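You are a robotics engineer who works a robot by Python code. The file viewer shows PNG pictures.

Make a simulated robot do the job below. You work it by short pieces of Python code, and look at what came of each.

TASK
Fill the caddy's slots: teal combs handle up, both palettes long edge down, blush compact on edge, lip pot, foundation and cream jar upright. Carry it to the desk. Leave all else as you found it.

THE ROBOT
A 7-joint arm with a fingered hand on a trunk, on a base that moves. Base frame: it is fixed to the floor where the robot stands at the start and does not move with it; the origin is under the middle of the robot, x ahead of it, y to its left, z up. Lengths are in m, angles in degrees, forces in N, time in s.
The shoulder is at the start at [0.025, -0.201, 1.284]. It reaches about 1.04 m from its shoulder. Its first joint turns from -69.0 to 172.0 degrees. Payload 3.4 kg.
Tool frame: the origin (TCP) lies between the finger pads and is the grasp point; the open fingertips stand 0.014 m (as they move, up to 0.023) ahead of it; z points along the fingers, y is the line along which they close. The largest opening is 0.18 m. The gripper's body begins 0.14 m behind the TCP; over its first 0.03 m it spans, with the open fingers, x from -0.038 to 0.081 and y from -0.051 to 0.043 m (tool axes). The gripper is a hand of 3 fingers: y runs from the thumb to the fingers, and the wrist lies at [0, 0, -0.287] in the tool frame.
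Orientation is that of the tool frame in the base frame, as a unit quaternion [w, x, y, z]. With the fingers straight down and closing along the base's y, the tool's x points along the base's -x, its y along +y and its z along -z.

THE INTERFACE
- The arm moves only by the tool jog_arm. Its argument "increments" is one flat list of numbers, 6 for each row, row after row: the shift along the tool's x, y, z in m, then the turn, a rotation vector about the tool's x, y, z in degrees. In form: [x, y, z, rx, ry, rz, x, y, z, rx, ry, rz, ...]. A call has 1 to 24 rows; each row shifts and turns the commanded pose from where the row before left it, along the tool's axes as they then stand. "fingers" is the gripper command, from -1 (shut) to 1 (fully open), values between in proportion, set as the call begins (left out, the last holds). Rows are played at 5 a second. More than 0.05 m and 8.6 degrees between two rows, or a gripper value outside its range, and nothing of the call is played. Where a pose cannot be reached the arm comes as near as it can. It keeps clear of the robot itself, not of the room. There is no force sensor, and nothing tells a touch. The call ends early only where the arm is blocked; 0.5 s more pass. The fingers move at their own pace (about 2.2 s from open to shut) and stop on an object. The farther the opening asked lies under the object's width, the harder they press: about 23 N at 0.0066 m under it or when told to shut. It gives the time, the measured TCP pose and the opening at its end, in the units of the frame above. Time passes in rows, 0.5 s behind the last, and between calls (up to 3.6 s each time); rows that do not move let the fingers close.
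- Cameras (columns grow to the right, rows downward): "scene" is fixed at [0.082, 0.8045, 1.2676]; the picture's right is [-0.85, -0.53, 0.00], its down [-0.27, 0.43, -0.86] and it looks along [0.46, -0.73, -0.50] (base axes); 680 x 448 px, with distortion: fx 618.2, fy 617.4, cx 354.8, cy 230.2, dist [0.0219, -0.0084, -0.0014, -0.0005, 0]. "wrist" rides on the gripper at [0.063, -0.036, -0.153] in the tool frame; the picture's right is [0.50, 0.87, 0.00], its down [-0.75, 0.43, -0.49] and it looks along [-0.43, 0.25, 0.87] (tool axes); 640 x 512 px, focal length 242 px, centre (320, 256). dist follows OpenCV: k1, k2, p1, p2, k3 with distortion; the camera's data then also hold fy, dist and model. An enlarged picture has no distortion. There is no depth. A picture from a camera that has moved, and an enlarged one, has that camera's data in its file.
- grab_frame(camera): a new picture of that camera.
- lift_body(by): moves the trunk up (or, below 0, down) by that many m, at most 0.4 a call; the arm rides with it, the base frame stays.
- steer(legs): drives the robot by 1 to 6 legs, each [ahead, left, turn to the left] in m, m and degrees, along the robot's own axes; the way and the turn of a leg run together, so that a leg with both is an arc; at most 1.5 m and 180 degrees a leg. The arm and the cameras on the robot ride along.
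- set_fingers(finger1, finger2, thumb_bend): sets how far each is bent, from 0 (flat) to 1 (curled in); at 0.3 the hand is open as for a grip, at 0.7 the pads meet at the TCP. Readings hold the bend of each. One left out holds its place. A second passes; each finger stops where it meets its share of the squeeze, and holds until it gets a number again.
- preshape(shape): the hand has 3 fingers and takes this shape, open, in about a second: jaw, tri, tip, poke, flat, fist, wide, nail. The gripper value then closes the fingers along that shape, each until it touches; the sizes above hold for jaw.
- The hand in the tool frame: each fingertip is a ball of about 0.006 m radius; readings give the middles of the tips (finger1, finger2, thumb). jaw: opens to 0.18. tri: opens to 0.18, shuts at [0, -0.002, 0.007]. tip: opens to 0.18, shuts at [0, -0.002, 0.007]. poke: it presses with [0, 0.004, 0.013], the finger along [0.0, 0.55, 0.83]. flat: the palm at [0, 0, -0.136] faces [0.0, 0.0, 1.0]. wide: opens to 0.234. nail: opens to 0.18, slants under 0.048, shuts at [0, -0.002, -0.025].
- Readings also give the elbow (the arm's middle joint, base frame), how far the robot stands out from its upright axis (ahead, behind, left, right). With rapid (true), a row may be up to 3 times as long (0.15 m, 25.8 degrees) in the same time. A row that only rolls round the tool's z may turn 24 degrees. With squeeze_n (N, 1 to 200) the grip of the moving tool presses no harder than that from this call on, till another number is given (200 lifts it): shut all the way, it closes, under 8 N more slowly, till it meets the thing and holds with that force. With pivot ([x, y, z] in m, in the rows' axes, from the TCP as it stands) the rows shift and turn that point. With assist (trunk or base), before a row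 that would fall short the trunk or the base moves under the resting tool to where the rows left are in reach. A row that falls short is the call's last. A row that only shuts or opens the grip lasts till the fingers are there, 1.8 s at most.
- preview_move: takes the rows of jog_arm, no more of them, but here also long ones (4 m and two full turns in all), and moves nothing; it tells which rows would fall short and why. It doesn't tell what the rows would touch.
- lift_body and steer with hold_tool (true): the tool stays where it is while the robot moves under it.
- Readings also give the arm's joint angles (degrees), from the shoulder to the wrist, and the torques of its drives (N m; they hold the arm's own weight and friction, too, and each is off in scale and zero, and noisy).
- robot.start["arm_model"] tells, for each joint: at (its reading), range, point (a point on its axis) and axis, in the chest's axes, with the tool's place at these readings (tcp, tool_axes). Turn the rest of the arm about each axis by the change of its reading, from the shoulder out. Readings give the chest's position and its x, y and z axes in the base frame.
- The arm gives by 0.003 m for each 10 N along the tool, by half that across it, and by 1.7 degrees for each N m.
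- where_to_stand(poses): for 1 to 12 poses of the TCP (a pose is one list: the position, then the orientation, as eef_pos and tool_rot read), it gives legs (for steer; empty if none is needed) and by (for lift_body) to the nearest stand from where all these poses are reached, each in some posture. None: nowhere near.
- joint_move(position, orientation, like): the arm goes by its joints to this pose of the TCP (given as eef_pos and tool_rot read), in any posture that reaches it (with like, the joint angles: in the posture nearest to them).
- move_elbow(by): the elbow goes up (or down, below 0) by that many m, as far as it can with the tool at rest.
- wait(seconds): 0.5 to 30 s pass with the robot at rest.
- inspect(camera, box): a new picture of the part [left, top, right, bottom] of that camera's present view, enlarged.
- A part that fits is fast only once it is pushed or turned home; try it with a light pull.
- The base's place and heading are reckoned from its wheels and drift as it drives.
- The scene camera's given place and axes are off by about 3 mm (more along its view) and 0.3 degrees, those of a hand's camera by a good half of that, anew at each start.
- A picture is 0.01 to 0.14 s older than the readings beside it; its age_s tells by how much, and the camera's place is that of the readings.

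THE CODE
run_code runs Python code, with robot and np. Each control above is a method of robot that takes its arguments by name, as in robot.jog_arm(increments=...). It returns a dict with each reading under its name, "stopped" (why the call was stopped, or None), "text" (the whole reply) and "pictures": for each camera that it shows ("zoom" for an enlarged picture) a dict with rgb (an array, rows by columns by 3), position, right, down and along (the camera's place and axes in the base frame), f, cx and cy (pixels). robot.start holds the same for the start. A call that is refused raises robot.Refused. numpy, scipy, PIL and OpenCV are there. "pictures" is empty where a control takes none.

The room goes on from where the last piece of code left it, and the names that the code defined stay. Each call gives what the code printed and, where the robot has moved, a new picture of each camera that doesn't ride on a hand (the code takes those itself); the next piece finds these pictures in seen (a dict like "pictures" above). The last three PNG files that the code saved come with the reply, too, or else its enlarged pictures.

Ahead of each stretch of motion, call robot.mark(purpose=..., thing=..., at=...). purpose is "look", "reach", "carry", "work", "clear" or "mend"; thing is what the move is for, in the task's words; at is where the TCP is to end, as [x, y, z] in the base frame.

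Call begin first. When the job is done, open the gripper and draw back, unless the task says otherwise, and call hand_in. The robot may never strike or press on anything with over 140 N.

Request:
begin()

```text
The code runs in /workdir/runs/start0.
t: 0.0
eef_pos: [0.1861, 0.3111, 0.8668]
tool_rot: [-0.001, 0.0, 1.0, 0.0]
gripper_width: 0.1799
shape: jaw
bend: [0.3, 0.3, 0.3]
fingertips: [[0.0834, 0.0481, 0.007], [-0.0829, 0.048, 0.0072], [-0.0001, -0.0952, 0.0073]]
joint angles: [61.2, -23.6, -90.1, 85.0, -118.6, 99.1, -163.7]
joint torques: [14.34, -8.83, 8.76, 3.99, 0.88, 0.01, 0.04]
elbow: [0.3223, -0.0151, 1.1169]
trunk travel left (down, up): [-0.39, 0.152]
robot x, y, heading: [0.0003, 0.0004, 0.1]
stands out: [0.404, 0.256, 0.373, 0.278]
chest position: [0.0078, 0.0014, 1.2843]
chest axes: [[0.9998, 0.0, -0.0203], [0.0, 1.0, -0.0002], [0.0203, 0.0002, 0.9998]]
at 0 s; pictures: scene
```

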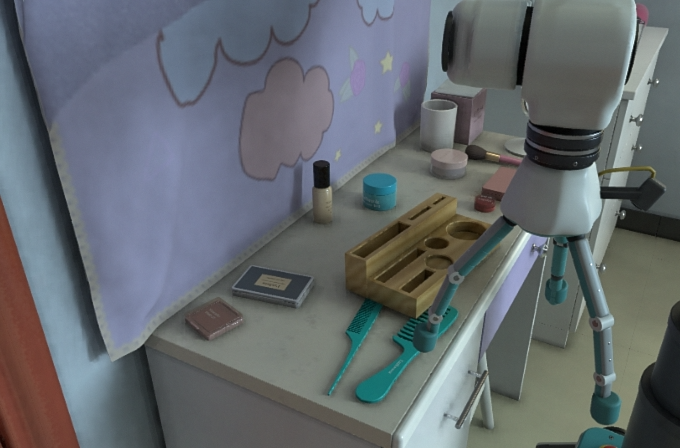

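```python
import json
print(robot.start.keys())
print(robot.start['text'])
print(robot.start['arm_model'])
from PIL import Image
def save(p,name):
    Image.fromarray(p['rgb']).save(name)
r=robot.grab_frame(camera='wrist')
print(r['text'])
w0=r['pictures']['wrist']
print({k:v for k,v in w0.items() if k!='rgb'})
save(w0,'w0.png')
r=robot.grab_frame(camera='scene')
s0=r['pictures']['scene']
print({k:v for k,v in s0.items() if k!='rgb'})
Image.fromarray(s0['rgb']).resize((1360,896),Image.LANCZOS).save('s0.png')
```

```text
dict_keys(['stopped', 'text', 't', 'eef_pos', 'tool_rot', 'gripper_width', 'shape', 'bend', 'fingertips', 'joint angles', 'joint torques', 'elbow', 'trunk travel left (down, up)', 'robot x, y, heading', 'stands out', 'chest position', 'chest axes', 'pictures', 'arm_model'])
t: 0.0
eef_pos: [0.1861, 0.3111, 0.8668]
tool_rot: [-0.001, 0.0, 1.0, 0.0]
gripper_width: 0.1799
shape: jaw
bend: [0.3, 0.3, 0.3]
fingertips: [[0.0834, 0.0481, 0.007], [-0.0829, 0.048, 0.0072], [-0.0001, -0.0952, 0.0073]]
joint angles: [61.2, -23.6, -90.1, 85.0, -118.6, 99.1, -163.7]
joint torques: [14.34, -8.83, 8.76, 3.99, 0.88, 0.01, 0.04]
elbow: [0.3223, -0.0151, 1.1169]
trunk travel left (down, up): [-0.39, 0.152]
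robot x, y, heading: [0.0003, 0.0004, 0.1]
stands out: [0.404, 0.256, 0.373, 0.278]
chest position: [0.0078, 0.0014, 1.2843]
chest axes: [[0.9998, 0.0, -0.0203], [0.0, 1.0, -0.0002], [0.0203, 0.0002, 0.9998]]
{'at': [61.18, -23.57, -90.08, 84.97, -118.61, 99.06, -163.71], 'range': [[-66.0, 170.0], [-23.0, 147.0], [-147.0, 147.0], [2.0, 144.0], [-164.0, 164.0], [-115.0, 115.0], [-172.0, 172.0]], 'point': [[0.0172, -0.1263, 0.0005], [0.0172, -0.2012, 0.0005], [0.11, -0.1551, -0.0503], [0.3153, -0.0179, -0.1627], [0.3102, 0.1001, -0.1601], [0.179, 0.3105, -0.1248], [0.1802, 0.3105, -0.1798]], 'axis': [[0.0, -1.0, -0.0002], [-0.4802, 0.0002, -0.8772], [0.804, 0.4, -0.44], [0.4797, 0.001, 0.8774], [-0.2796, 0.948, 0.1517], [-0.9598, -0.2798, -0.0206], [0.0214, 0.0003, -0.9998]], 'slides': [False, False, False, False, False, False, False], 'tcp': [0.1851, 0.3106, -0.4119], 'tool_axes': [[-0.9998, 0.0007, -0.0214], [0.0007, 1.0, 0.0003], [0.0214, 0.0003, -0.9998]]}
taken
{'position': array([0.1233, 0.274 , 1.0201]), 'right': array([-4.986e-01,  8.669e-01, -6.000e-04]), 'down': array([0.7554, 0.4347, 0.4903]), 'along': array([ 0.4253,  0.244 , -0.8716]), 'f': 242.0, 'cx': 320.0, 'cy': 256.0, 'age_s': 0.036}
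{'position': array([0.082 , 0.8045, 1.2676]), 'right': array([-0.847 , -0.5317,  0.    ]), 'down': array([-0.2679,  0.4267, -0.8638]), 'along': array([ 0.4592, -0.7316, -0.5039]), 'f': 618.2, 'cx': 354.8, 'cy': 230.2, 'fy': 617.4, 'dist': array([ 0.0219, -0.0084, -0.0014, -0.0005,  0.    ]), 'model': 'radial', 'age_s': 0.091}
at 0 s; pictures: w0.png, s0.png
```

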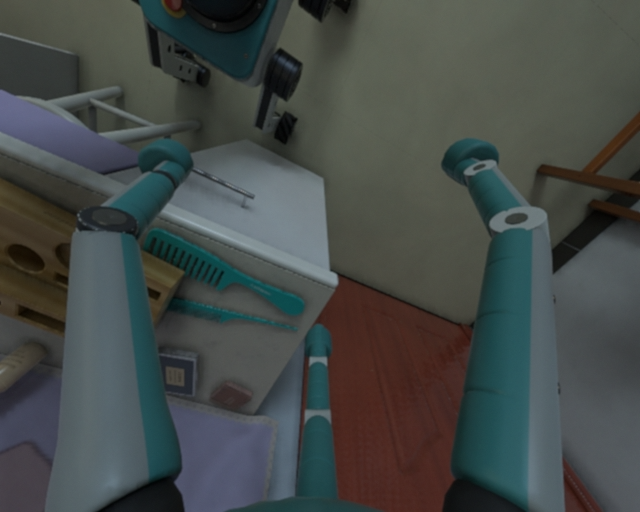

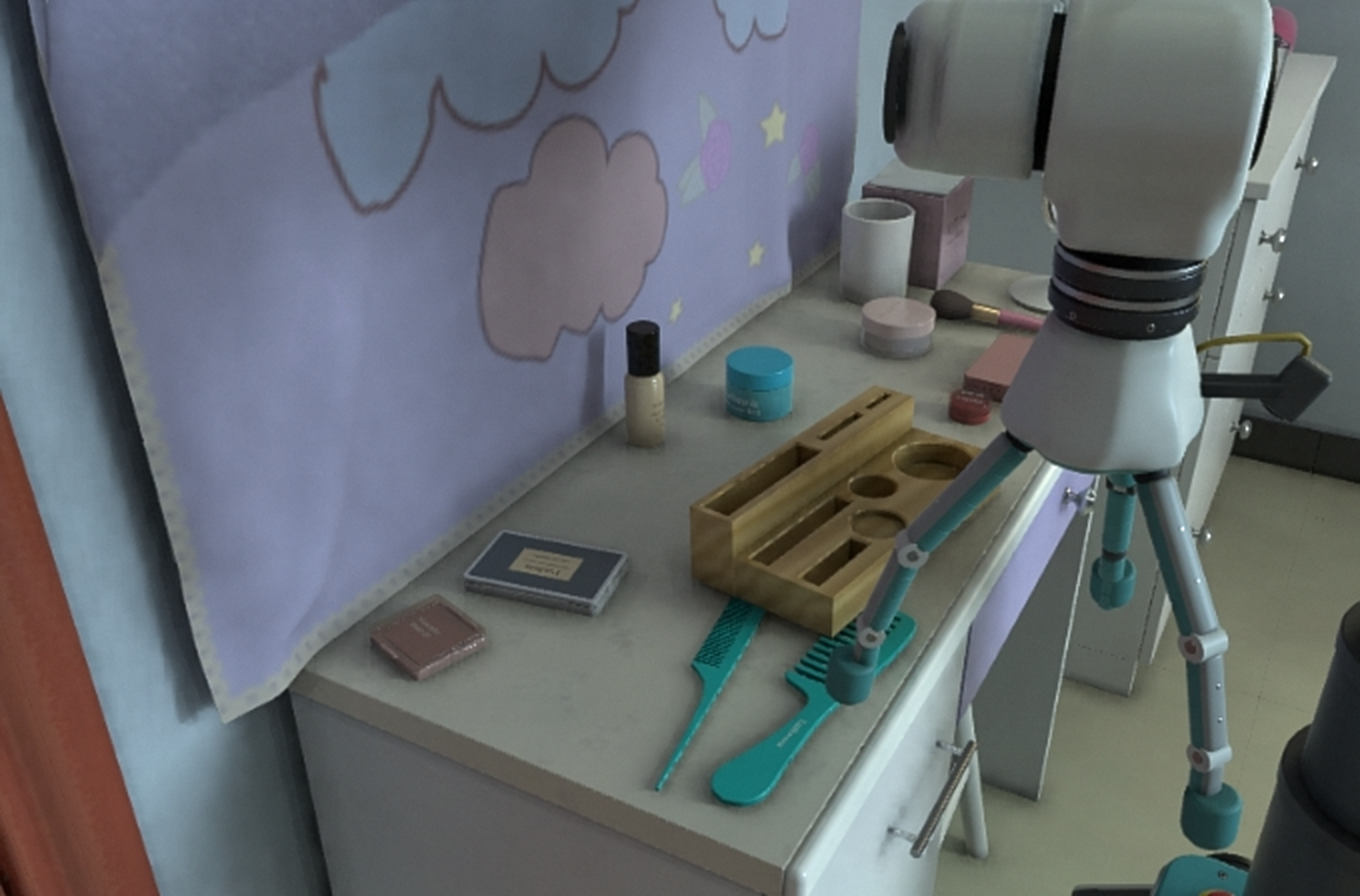

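```python
def insp(cam,box,name=None):
    r=robot.inspect(camera=cam,box=list(box))
    p=r['pictures']['zoom']
    if name: save(p,name)
    return p
z1=insp('scene',[330,170,510,330],'z1.png')
z2=insp('scene',[170,240,340,360],'z2.png')
z3=insp('scene',[400,80,560,230],'z3.png')
for z in (z1,z2,z3): print(z['rgb'].shape,{k:v for k,v in z.items() if k!='rgb'})
```

```text
(449, 680, 3) {'position': array([0.082 , 0.8045, 1.2676]), 'right': array([-0.847 , -0.5317,  0.    ]), 'down': array([-0.2679,  0.4267, -0.8638]), 'along': array([ 0.4592, -0.7316, -0.5039]), 'f': 1732.8, 'cx': 157.4, 'cy': 168.8, 'age_s': 0.091}
(449, 680, 3) {'position': array([0.082 , 0.8045, 1.2676]), 'right': array([-0.847 , -0.5317,  0.    ]), 'down': array([-0.2679,  0.4267, -0.8638]), 'along': array([ 0.4592, -0.7316, -0.5039]), 'f': 2309.9, 'cx': 712.0, 'cy': -36.7, 'age_s': 0.091}
(449, 680, 3) {'position': array([0.082 , 0.8045, 1.2676]), 'right': array([-0.847 , -0.5317,  0.    ]), 'down': array([-0.2679,  0.4267, -0.8638]), 'along': array([ 0.4592, -0.7316, -0.5039]), 'f': 1851.6, 'cx': -34.4, 'cy': 449.2, 'age_s': 0.091}
at 0 s; pictures: z1.png, z2.png, z3.png
```

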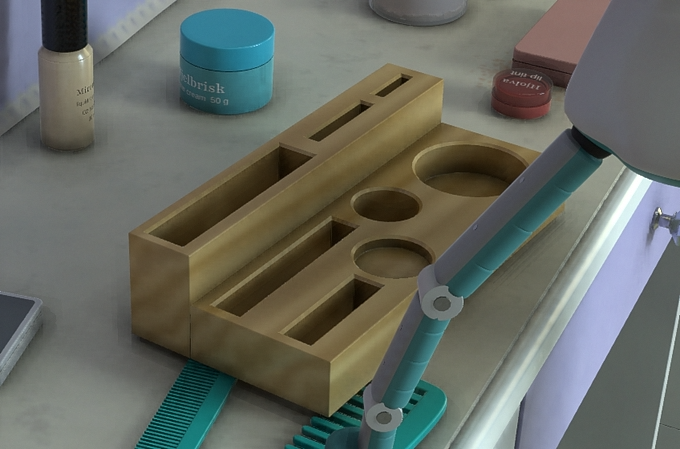

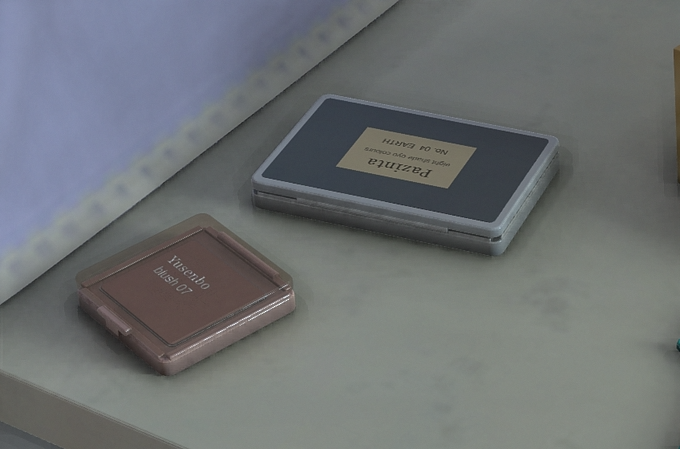

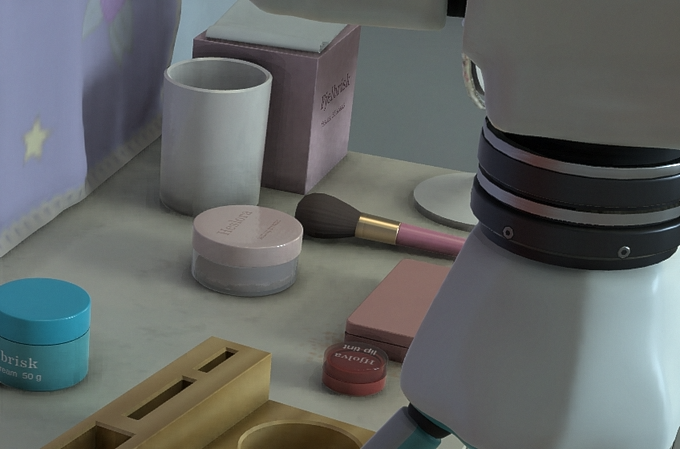

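```python
z4=insp('scene',[320,260,470,410],'z4.png')
z5=insp('wrist',[130,200,350,420],'z5.png')
z6=insp('wrist',[0,150,200,400],'z6.png')
for z in (z4,z5,z6): print(z['rgb'].shape,{k:v for k,v in z.items() if k!='rgb'})
```

```text
(449, 680, 3) {'position': array([0.082 , 0.8045, 1.2676]), 'right': array([-0.847 , -0.5317,  0.    ]), 'down': array([-0.2679,  0.4267, -0.8638]), 'along': array([ 0.4592, -0.7316, -0.5039]), 'f': 1849.5, 'cx': 219.6, 'cy': -89.3, 'age_s': 0.091}
(512, 640, 3) {'position': array([0.1233, 0.274 , 1.0201]), 'right': array([-4.986e-01,  8.669e-01, -6.000e-04]), 'down': array([0.7554, 0.4347, 0.4903]), 'along': array([ 0.4253,  0.244 , -0.8716]), 'f': 563.3, 'cx': 506.2, 'cy': 130.3, 'age_s': 0.036}
(512, 640, 3) {'position': array([0.1233, 0.274 , 1.0201]), 'right': array([-4.986e-01,  8.669e-01, -6.000e-04]), 'down': array([0.7554, 0.4347, 0.4903]), 'along': array([ 0.4253,  0.244 , -0.8716]), 'f': 495.7, 'cx': 655.4, 'cy': 217.1, 'age_s': 0.036}
at 0 s; pictures: z4.png, z5.png, z6.png
```

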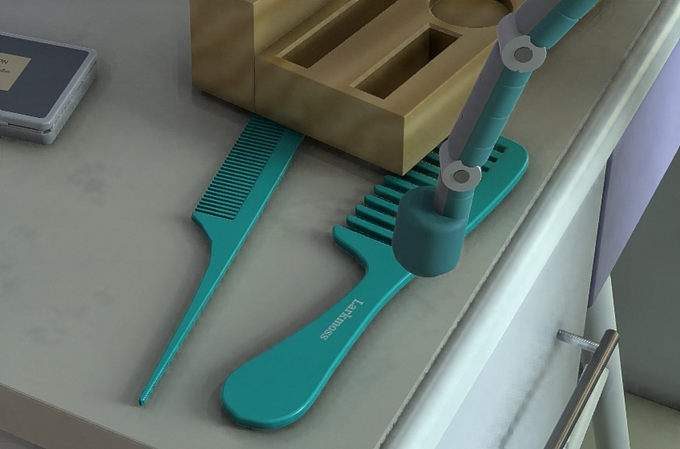

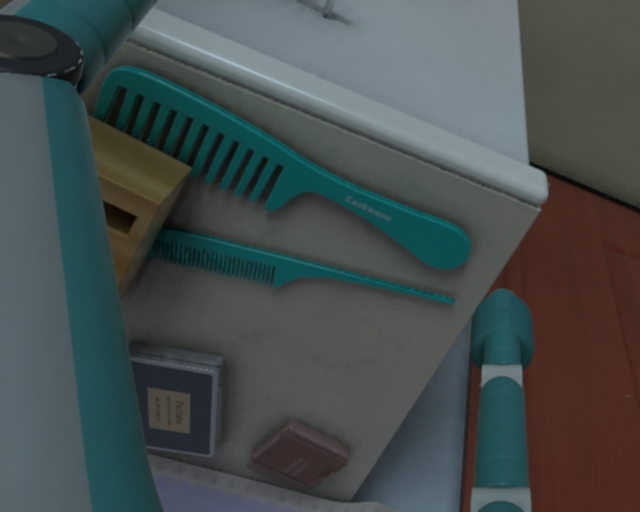

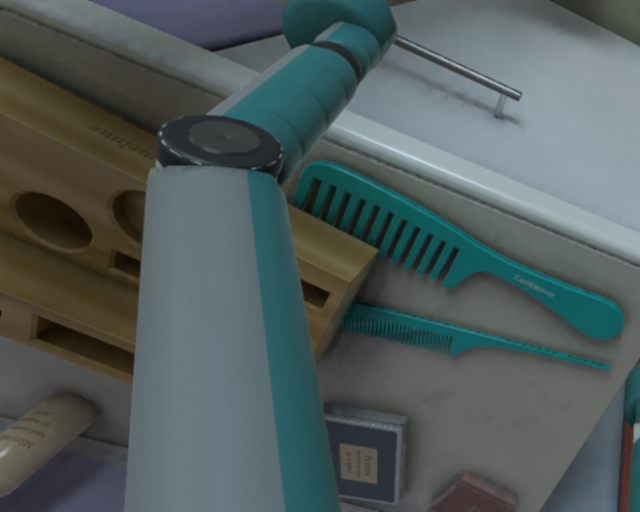

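```python
import cv2
from scipy.spatial.transform import Rotation as Rot
np.set_printoptions(precision=4,suppress=True,linewidth=160)
def ray(p,u,v):
    if 'dist' in p and p.get('dist') is not None:
        K=np.array([[p['f'],0,p['cx']],[0,p.get('fy',p['f']),p['cy']],[0,0,1.]])
        x,y=cv2.undistortPoints(np.array([[[u,v]]],float),K,np.array(p['dist'],float))[0,0]
    else:
        x=(u-p['cx'])/p['f']; y=(v-p['cy'])/p['f']
    d=np.array(p['along'])+x*np.array(p['right'])+y*np.array(p['down'])
    return np.array(p['position'],float),d/np.linalg.norm(d)
def onz(p,u,v,z):
    o,d=ray(p,u,v); return o+d*(z-o[2])/d[2]
def tri(*obs):
    A=np.zeros((3,3));b=np.zeros(3);rs=[]
    for p,u,v in obs:
        o,d=ray(p,u,v);M=np.eye(3)-np.outer(d,d);A+=M;b+=M@o;rs.append((o,M))
    X=np.linalg.solve(A,b)
    return X,max(np.linalg.norm(M@(X-o)) for o,M in rs)
def proj(p,X):
    X=np.atleast_2d(X)-np.array(p['position'])
    c=np.stack([X@np.array(p['right']),X@np.array(p['down']),X@np.array(p['along'])],1)
    x=c[:,0]/c[:,2];y=c[:,1]/c[:,2]
    if 'dist' in p and p.get('dist') is not None:
        k1,k2,p1,p2,k3=p['dist'];r2=x*x+y*y;f=1+k1*r2+k2*r2**2+k3*r2**3
        x,y=x*f+2*p1*x*y+p2*(r2+2*x*x),y*f+p1*(r2+2*y*y)+2*p2*x*y
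    return np.stack([x*p['f']+p['cx'],y*p.get('fy',p['f'])+p['cy']],1)
print('tail tip',tri((z4,143,403),(z5,453,300)))
print('tooth',tri((z4,335,230),(z5,268,208)))
print('tail shoulder',tri((z4,193,215),(z5,274,285)))
print('caddy bottom corner',tri((z4,403,176),(z5,192,168)))
print('caddy top corner',tri((z4,404,117),(z5,160,201)))
print('palette corner',tri((z2,497,236),(z5,221,370)))
print('palette corner2',tri((z2,252,178),(z5,215,457)))
print('table corner',tri((s0,392,435),(z5,540,208)))
print('table corner back',tri((s0,146,334),(z5,350,501)))
```

```text
tail tip (array([0.3819, 0.3832, 0.7504]), np.float64(0.0016354111665704948))
tooth (array([0.3703, 0.2535, 0.749 ]), np.float64(0.0021316103005246034))
tail shoulder (array([0.428, 0.277, 0.749]), np.float64(0.0026492309106062517))
caddy bottom corner (array([0.3613, 0.2078, 0.7518]), np.float64(0.0025074092517774157))
caddy top corner (array([0.3629, 0.2063, 0.7825]), np.float64(0.0021372677698567985))
palette corner (array([0.5103, 0.2712, 0.7598]), np.float64(0.0032570871511450805))
palette corner2 (array([0.6056, 0.2958, 0.7643]), np.float64(0.0031676576017883418))
table corner (array([0.2926, 0.3948, 0.7473]), np.float64(0.00019839559502102686))
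table corner back (array([0.6449, 0.4175, 0.748 ]), np.float64(0.0020945810003499313))
at 0 s; pictures: none, as the robot has not moved
```

```python
def up(p,name,s=2):
    im=Image.fromarray(p['rgb']); im=im.resize((im.width*s,im.height*s),Image.LANCZOS); im.save(name)
c1=insp('scene',[338,245,452,320]); up(c1,'c1.png')
c2=insp('scene',[392,187,506,262]); up(c2,'c2.png')
c3=insp('scene',[400,225,514,300]); up(c3,'c3.png')
```

```text
at 0 s; pictures: c1.png, c2.png, c3.png
```

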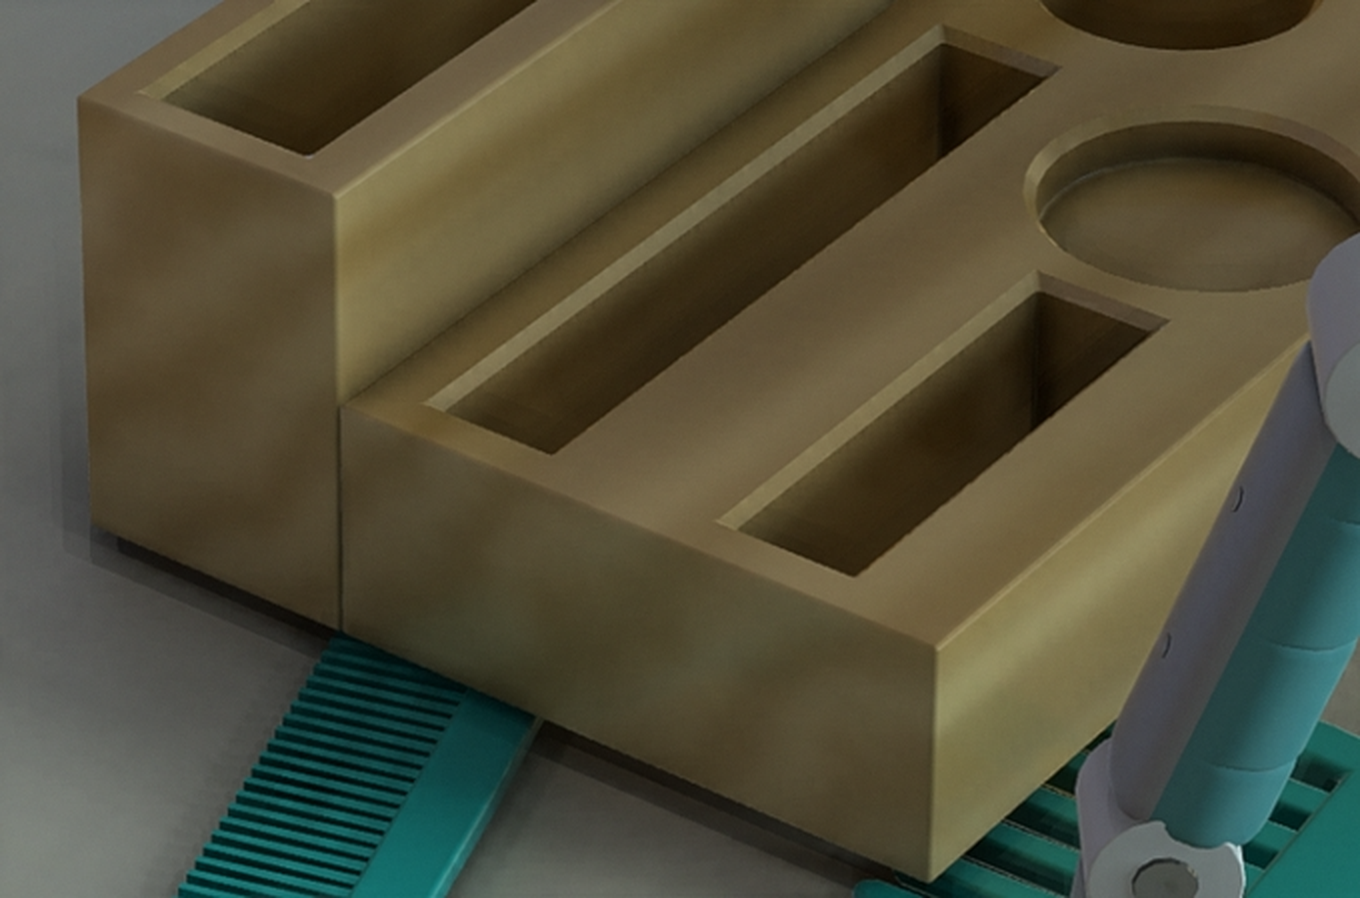

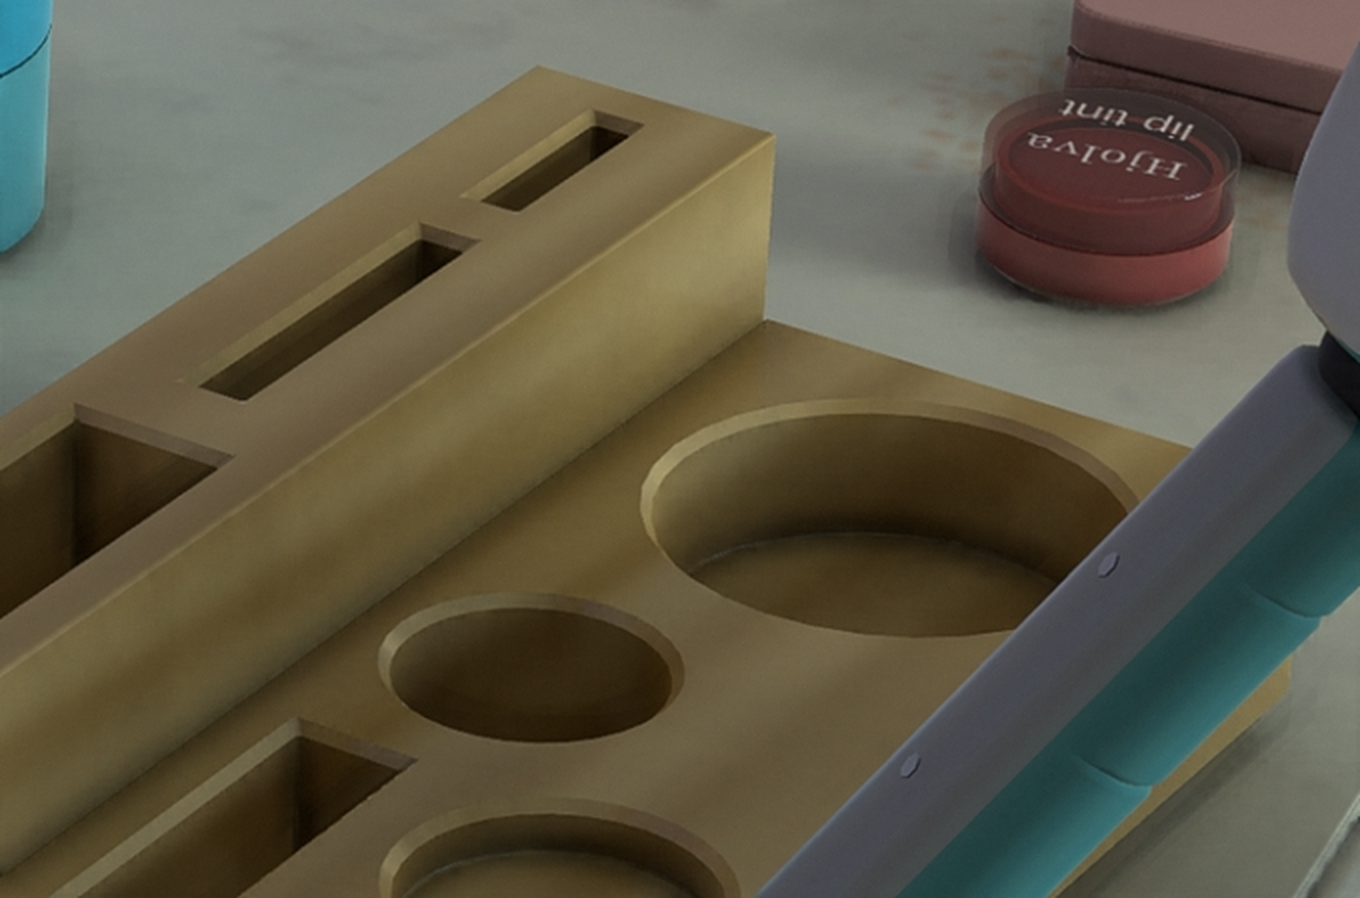

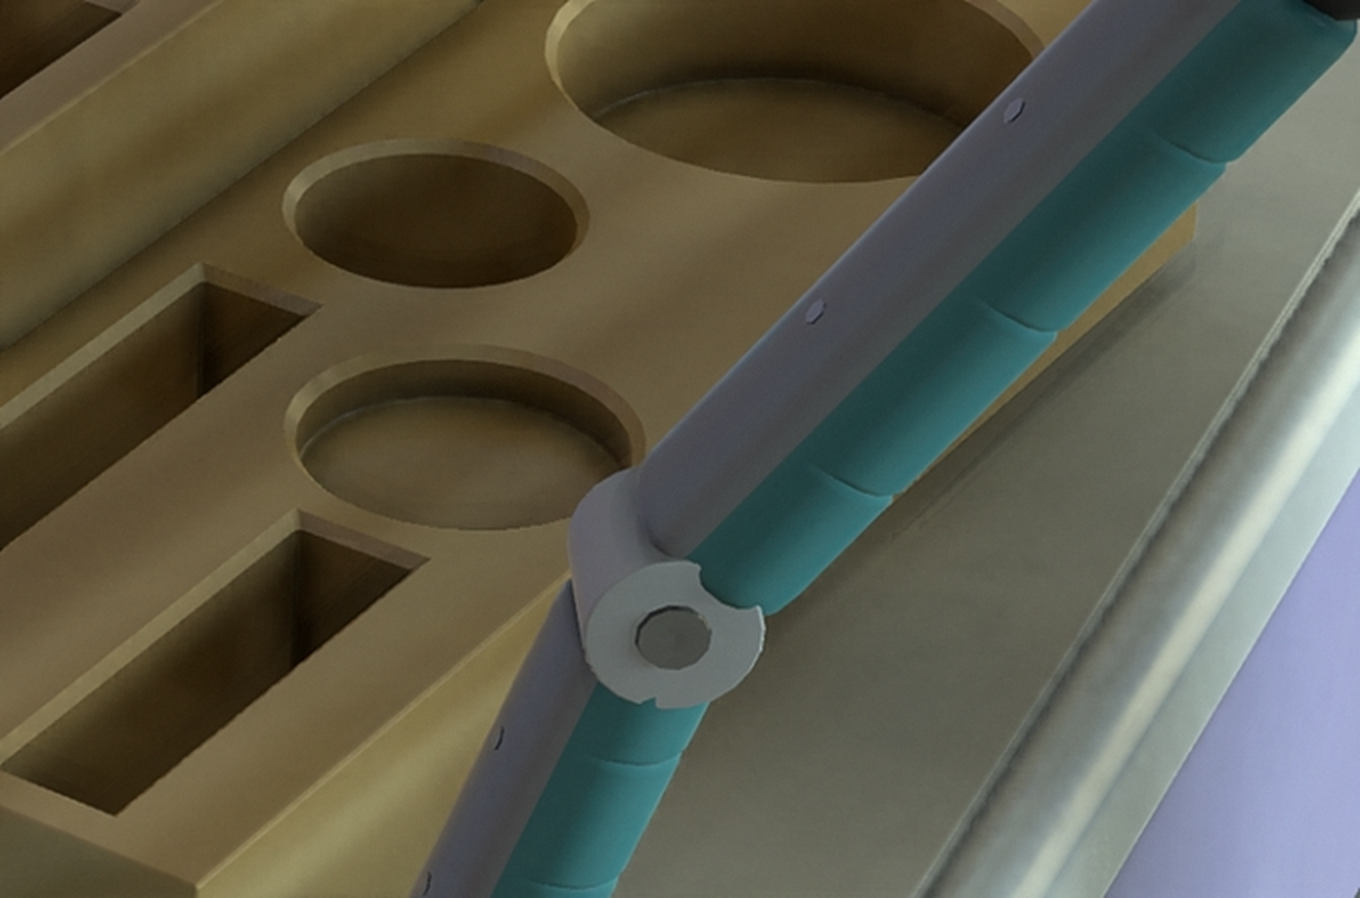

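```python
from scipy.optimize import least_squares
def U(u,v,s=2): return ((u+.5)/s-.5,(v+.5)/s-.5)
def cpts(L,W1,W,H1,H2):
    return dict(nfb=(0,0,0),nft=(0,0,H1),nm1=(0,W1,H1),nm0=(0,W1,0),nm2=(0,W1,H2),nb2=(0,W,H2),nb0=(0,W,0),
      fb2=(L,W,H2),fm2=(L,W1,H2),fm1=(L,W1,H1),ffb=(L,0,0),fft=(L,0,H1),fb0=(L,W,0),fm0=(L,W1,0))
obs=[(c1,'nfb',932,881),(c1,'nft',936,648),(c1,'nm1',342,405),(c1,'nm0',341,631),(c1,'nm2',335,195),(c1,'nb2',79,96),(c1,'nb0',92,525),
 (c2,'fb2',539,66),(c2,'fm2',774,134),(c2,'fm1',766,320),(c3,'ffb',1194,238)]
R0=np.array([[0,1,0],[-1,0,0],[0,0,1.]])
def res(x):
    R=Rot.from_rotvec(x[3:6]).as_matrix()@R0;P=cpts(*x[6:11]);r=[]
    for p,k,u,v in obs: r+=list(proj(p,x[:3]+R@np.array(P[k]))[0]-U(u,v))
    r.append(((x[:3]+R@np.array(P['fb0']))[2]-0.745)*1e4)
    return r
f=least_squares(res,[.36,.207,.75,0,0,0,.24,.08,.12,.03,.06])
print(f.x,np.degrees(f.x[3:6]),np.abs(f.fun).max())
Rc=Rot.from_rotvec(f.x[3:6]).as_matrix()@R0;Oc=f.x[:3];dims=f.x[6:11]
for k,v in cpts(*dims).items(): print(k,Oc+Rc@np.array(v))
def loc(p,u,v,h):
    o,d=ray(p,*U(u,v));o=Rc.T@(o-Oc);d=Rc.T@d;return o+d*(h-o[2])/d[2]
H1,H2=dims[3:5]
for n,pp,h in [('backbig',[(c1,138,93),(c1,310,157),(c2,77,404),(c2,234,457)],H2),('comb1',[(c2,178,381),(c2,243,401),(c2,420,223),(c2,482,241)],H2),('comb2',[(c2,462,197),(c2,518,212),(c2,594,110),(c2,645,124)],H2),
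  ('frontlong',[(c1,424,403),(c1,551,455),(c1,944,25),(c1,1063,67)],H1),('short',[(c1,717,522),(c1,856,577),(c1,1040,271),(c1,1170,321)],H1)]:
    print(n,[loc(p,u,v,h)[:2] for p,u,v in pp])
def circ(P):
    P=np.array(P);A=np.c_[2*P[:,:2],np.ones(len(P))];s=np.linalg.lstsq(A,(P[:,:2]**2).sum(1),rcond=None)[0];return s[:2],np.sqrt(s[2]+s[0]**2+s[1]**2)
for n,p,pp in [('big',c2,[(640,505),(860,397),(930,637),(1100,463),(720,592),(700,428)]),('small',c2,[(378,665),(685,672),(525,592),(540,743)]),('shallow',c3,[(285,425),(460,343),(480,529),(620,398)])]:
    print(n,circ([loc(p,u,v,H1) for u,v in pp]))
```

```text
[ 0.3588  0.2107  0.7522  0.0134  0.0364 -0.1052  0.244   0.0822  0.1198  0.0315  0.0599] [ 0.7704  2.0834 -6.0253] 1.4754634916519649
nfb [0.3588 0.2107 0.7522]
nft [0.3599 0.2102 0.7837]
nm1 [0.4416 0.2016 0.7807]
nm0 [0.4405 0.2021 0.7492]
nm2 [0.4426 0.2012 0.809 ]
nb2 [0.48   0.1973 0.8076]
nb0 [0.4779 0.1982 0.7478]
fb2 [ 0.4543 -0.0454  0.8048]
fm2 [ 0.4169 -0.0415  0.8062]
fm1 [ 0.4159 -0.041   0.7779]
ffb [ 0.3331 -0.0319  0.7494]
fft [ 0.3343 -0.0324  0.7809]
fb0 [ 0.4522 -0.0445  0.745 ]
fm0 [ 0.4148 -0.0405  0.7464]
backbig [array([0.0045, 0.1145]), array([0.0049, 0.0895]), array([0.1231, 0.114 ]), array([0.1227, 0.0899])]
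comb1 [array([0.1358, 0.1071]), array([0.1361, 0.0973]), array([0.1926, 0.1066]), array([0.1928, 0.097 ])]
comb2 [array([0.2025, 0.1062]), array([0.203 , 0.0978]), array([0.2362, 0.106 ]), array([0.2363, 0.0981])]
frontlong [array([0.0061, 0.0744]), array([0.006 , 0.0563]), array([0.1144, 0.0737]), array([0.1143, 0.0561])]
short [array([0.0059, 0.0333]), array([0.006 , 0.0147]), array([0.0722, 0.0327]), array([0.0718, 0.0145])]
big (array([0.2048, 0.0406]), np.float64(0.03274244556967295))
small (array([0.1425, 0.0572]), np.float64(0.01933639443648232))
shallow (array([0.0983, 0.0262]), np.float64(0.021401228722510383))
at 0 s; pictures: none, as the robot has not moved
```

```python
a=insp('wrist',[480,60,640,330]); up(a,'a.png')
b=insp('scene',[490,170,680,448]); up(b,'b.png')
c=insp('wrist',[0,0,360,220]); up(c,'c.png')
```

```text
at 0 s; pictures: a.png, b.png, c.png
```

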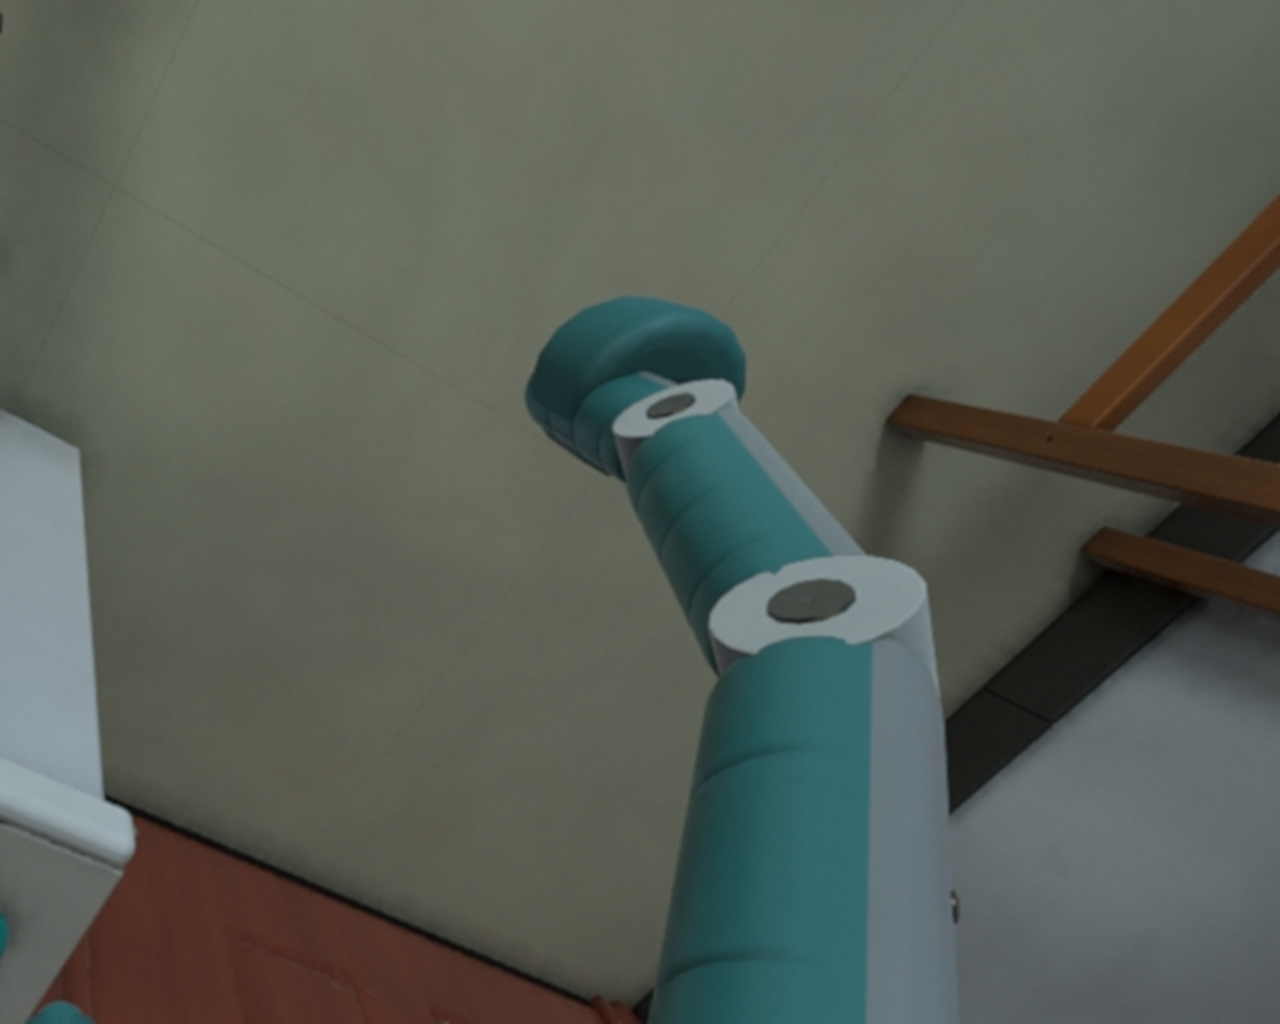

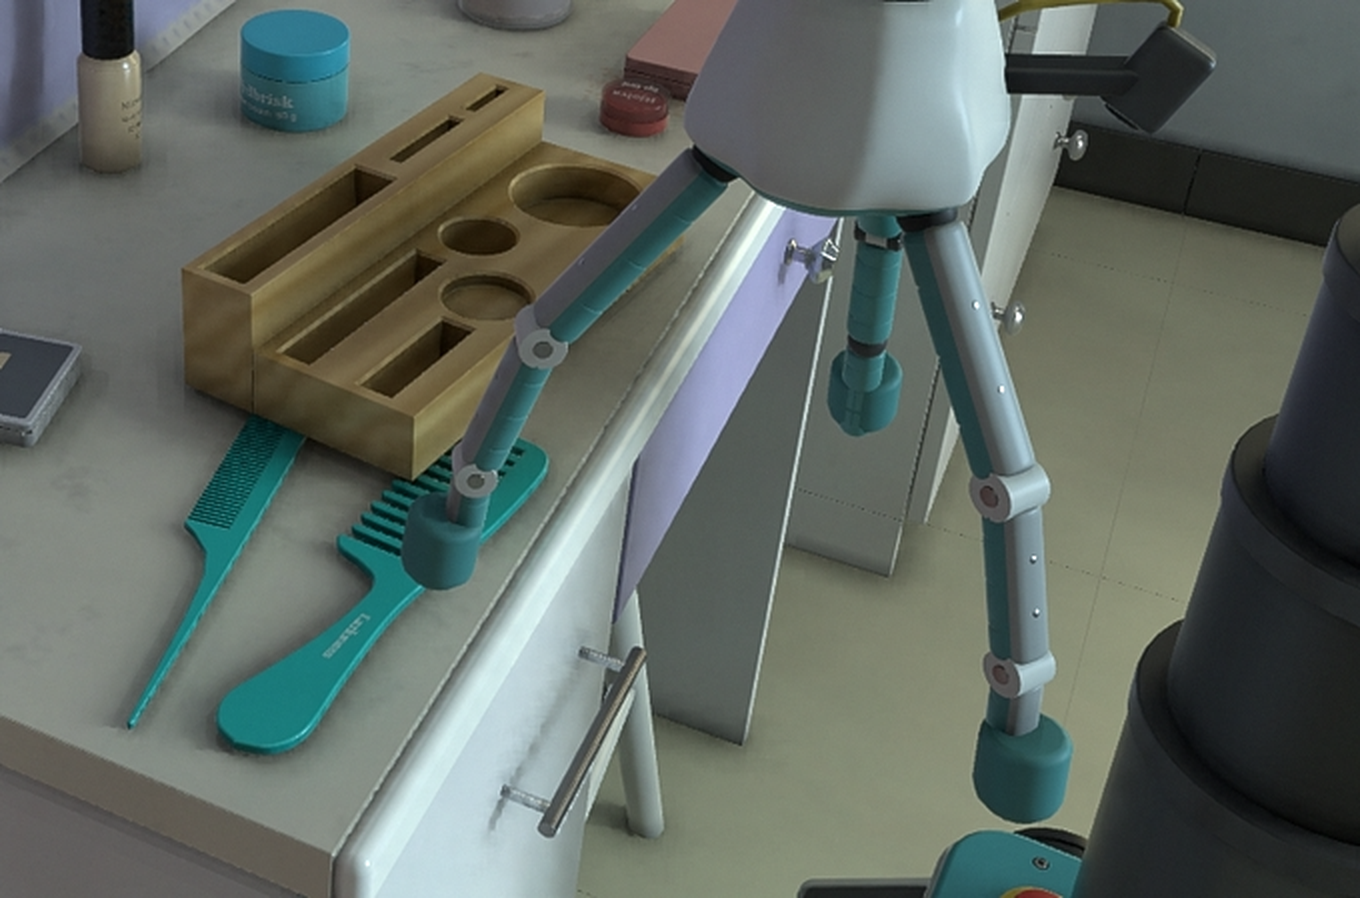

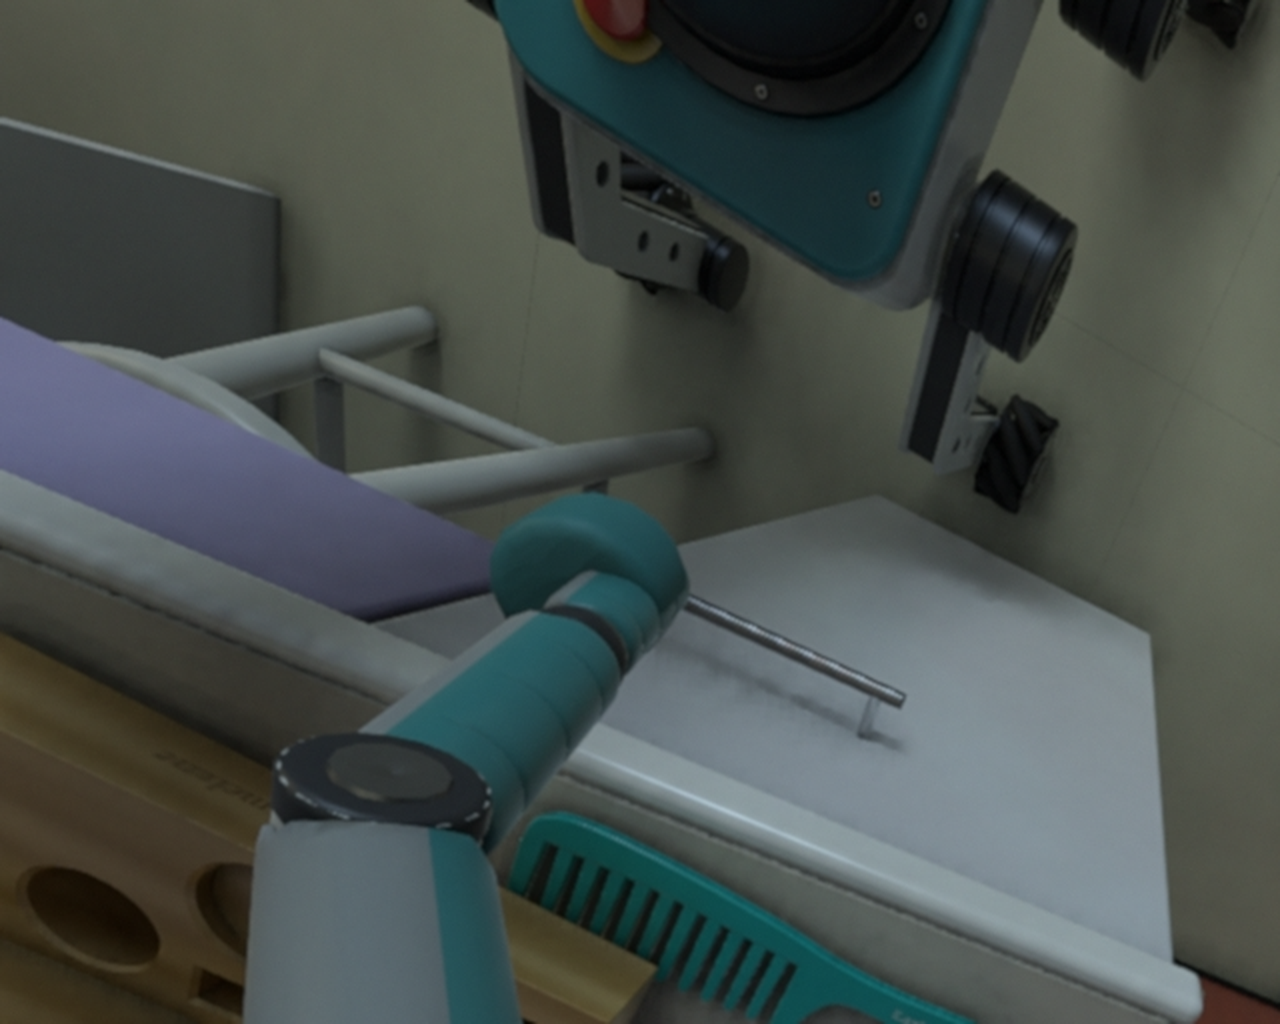

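```python
from PIL import ImageDraw
def q2R(q): return Rot.from_quat([q[1],q[2],q[3],q[0]]).as_matrix()
def R2q(R):
    q=Rot.from_matrix(R).as_quat(); return [float(q[3]),float(q[0]),float(q[1]),float(q[2])]
st=robot.start
def tips(st): return np.array(st['eef_pos'])+np.array(st['fingertips'])@q2R(st['tool_rot']).T
def draw(p,name,pts=(),lines=(),s=2,rad=None):
    im=Image.fromarray(p['rgb']); im=im.resize((im.width*s,im.height*s),Image.LANCZOS); d=ImageDraw.Draw(im)
    f=lambda X:(proj(p,X)+.5)*s-.5
    for X in pts:
        u,v=f(X)[0]; r=3 if rad is None else rad*p['f']*s/((np.array(X)-p['position'])@p['along'])
        d.ellipse([u-r,v-r,u+r,v+r],outline='red')
    for L in lines:
        d.line([tuple(x) for x in f(np.array(L))],fill='yellow',width=1)
    im.save(name)
T=tips(st)
h1=insp('scene',[550,340,664,440]); draw(h1,'a.png',T,rad=0.006)
h2=insp('scene',[500,220,614,320]); draw(h2,'b.png',T,rad=0.006)
h3=insp('wrist',[260,300,380,400]); draw(h3,'c.png',T,rad=0.006)
```

```text
at 0 s; pictures: a.png, b.png, c.png
```

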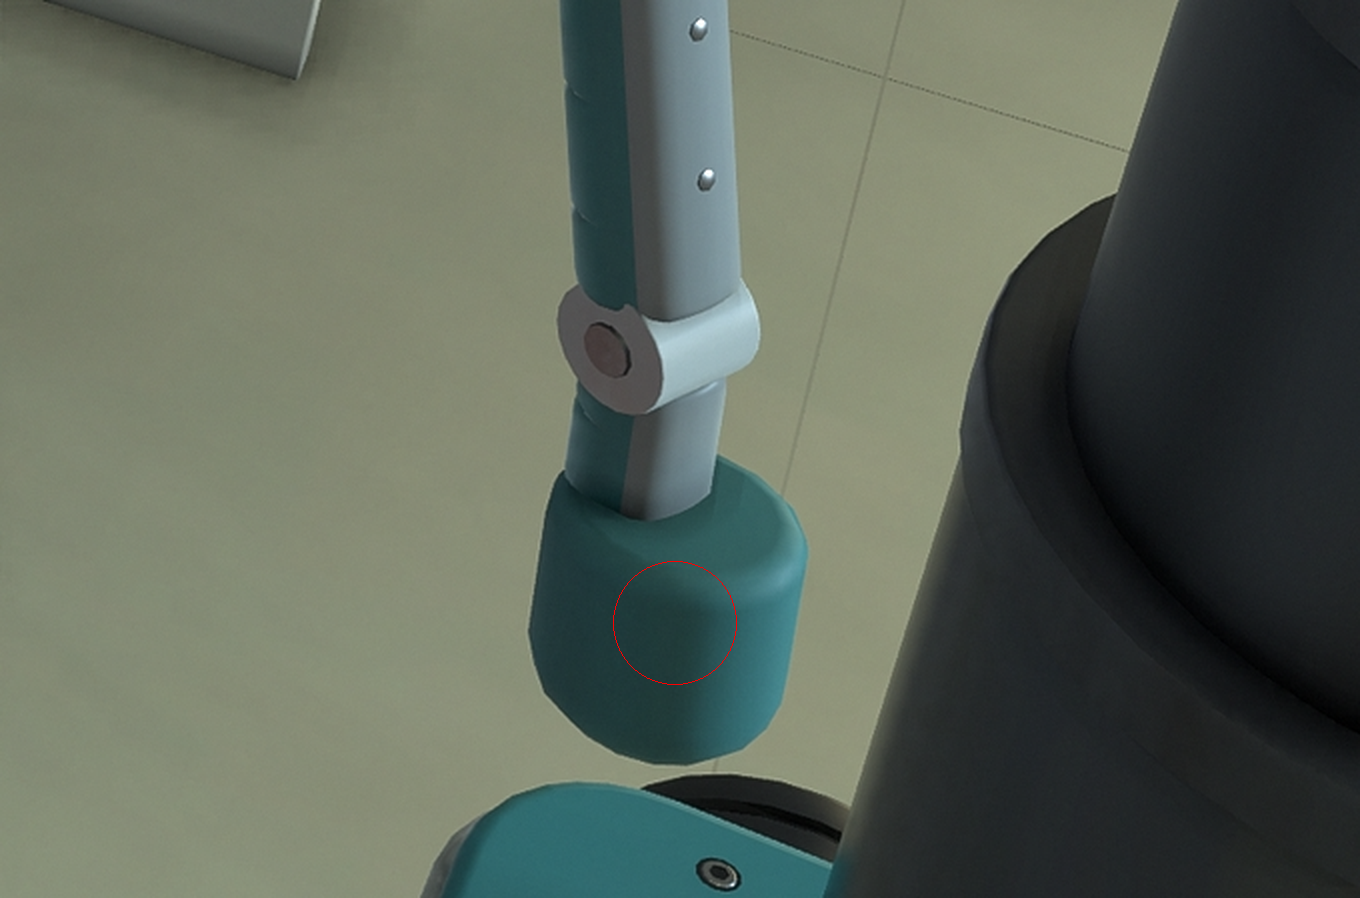

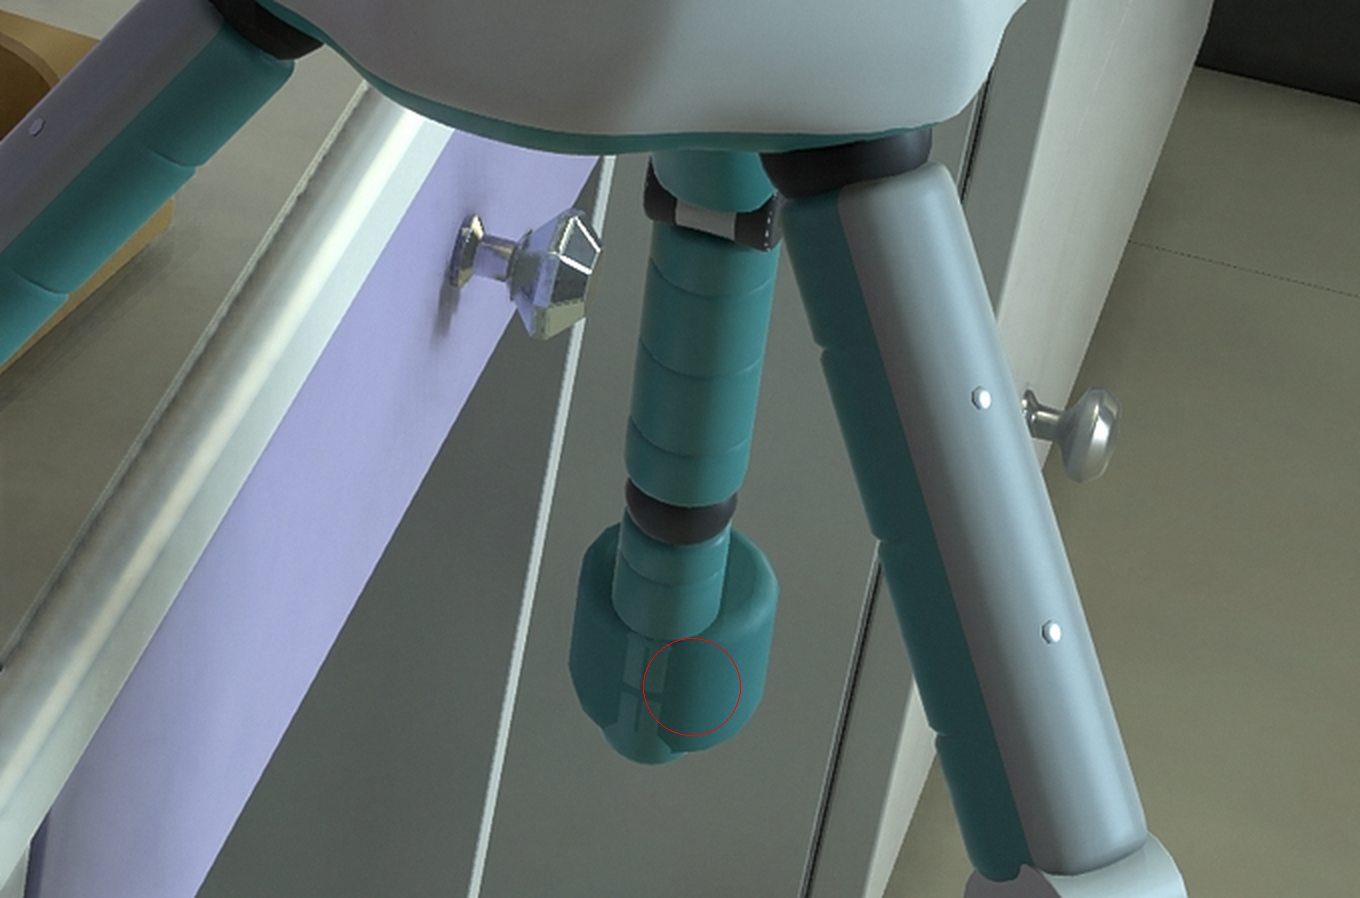

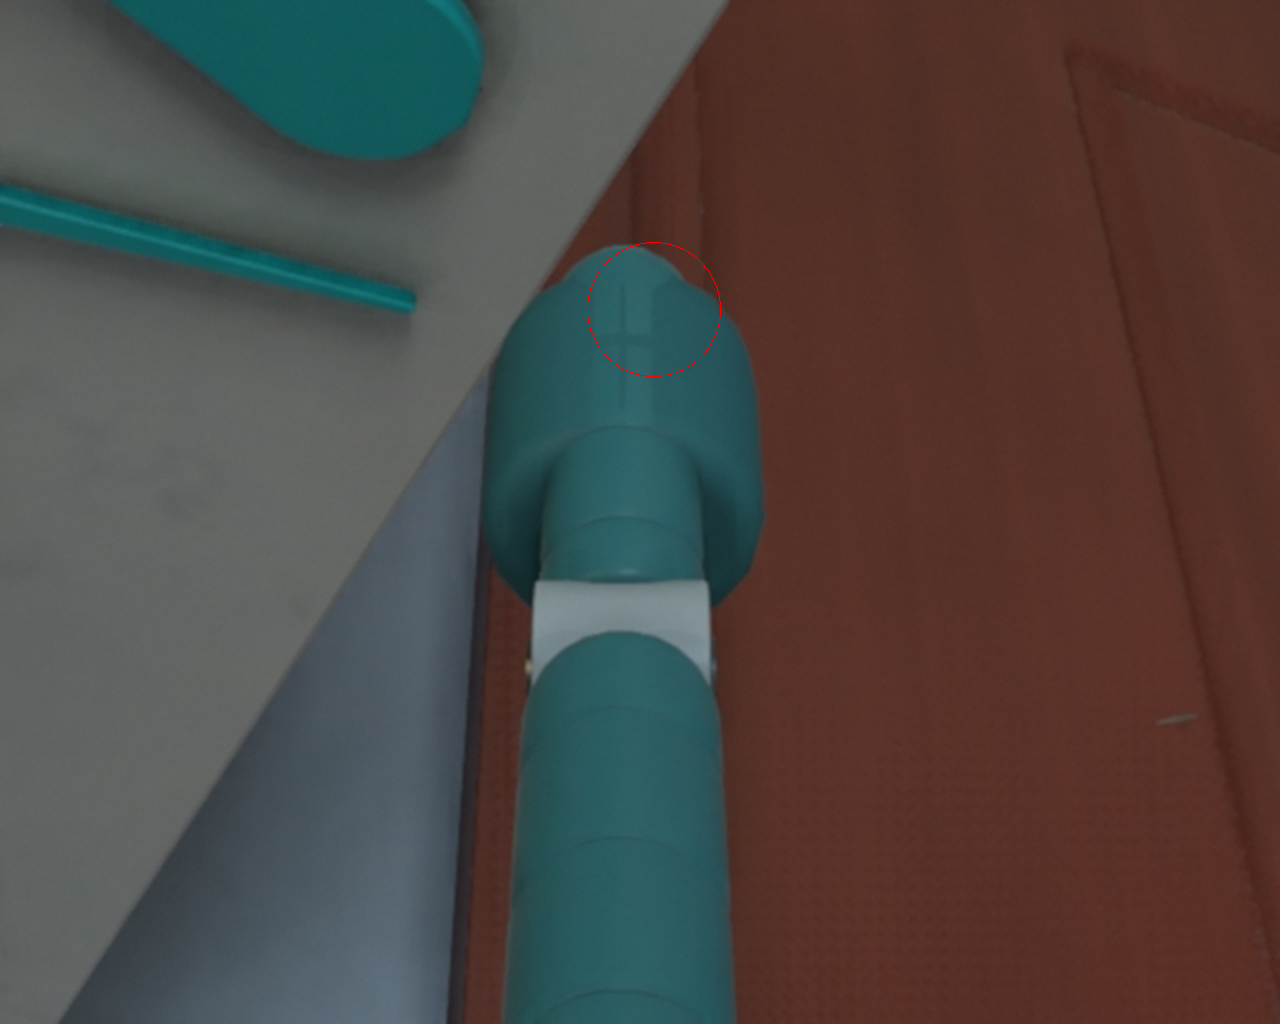

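```python
i1=insp('scene',[215,250,329,325]); up(i1,'a.png')
i2=insp('scene',[160,280,274,355]); up(i2,'b.png')
i3=insp('scene',[296,152,410,227]); up(i3,'c.png')
```

```text
at 0 s; pictures: a.png, b.png, c.png
```

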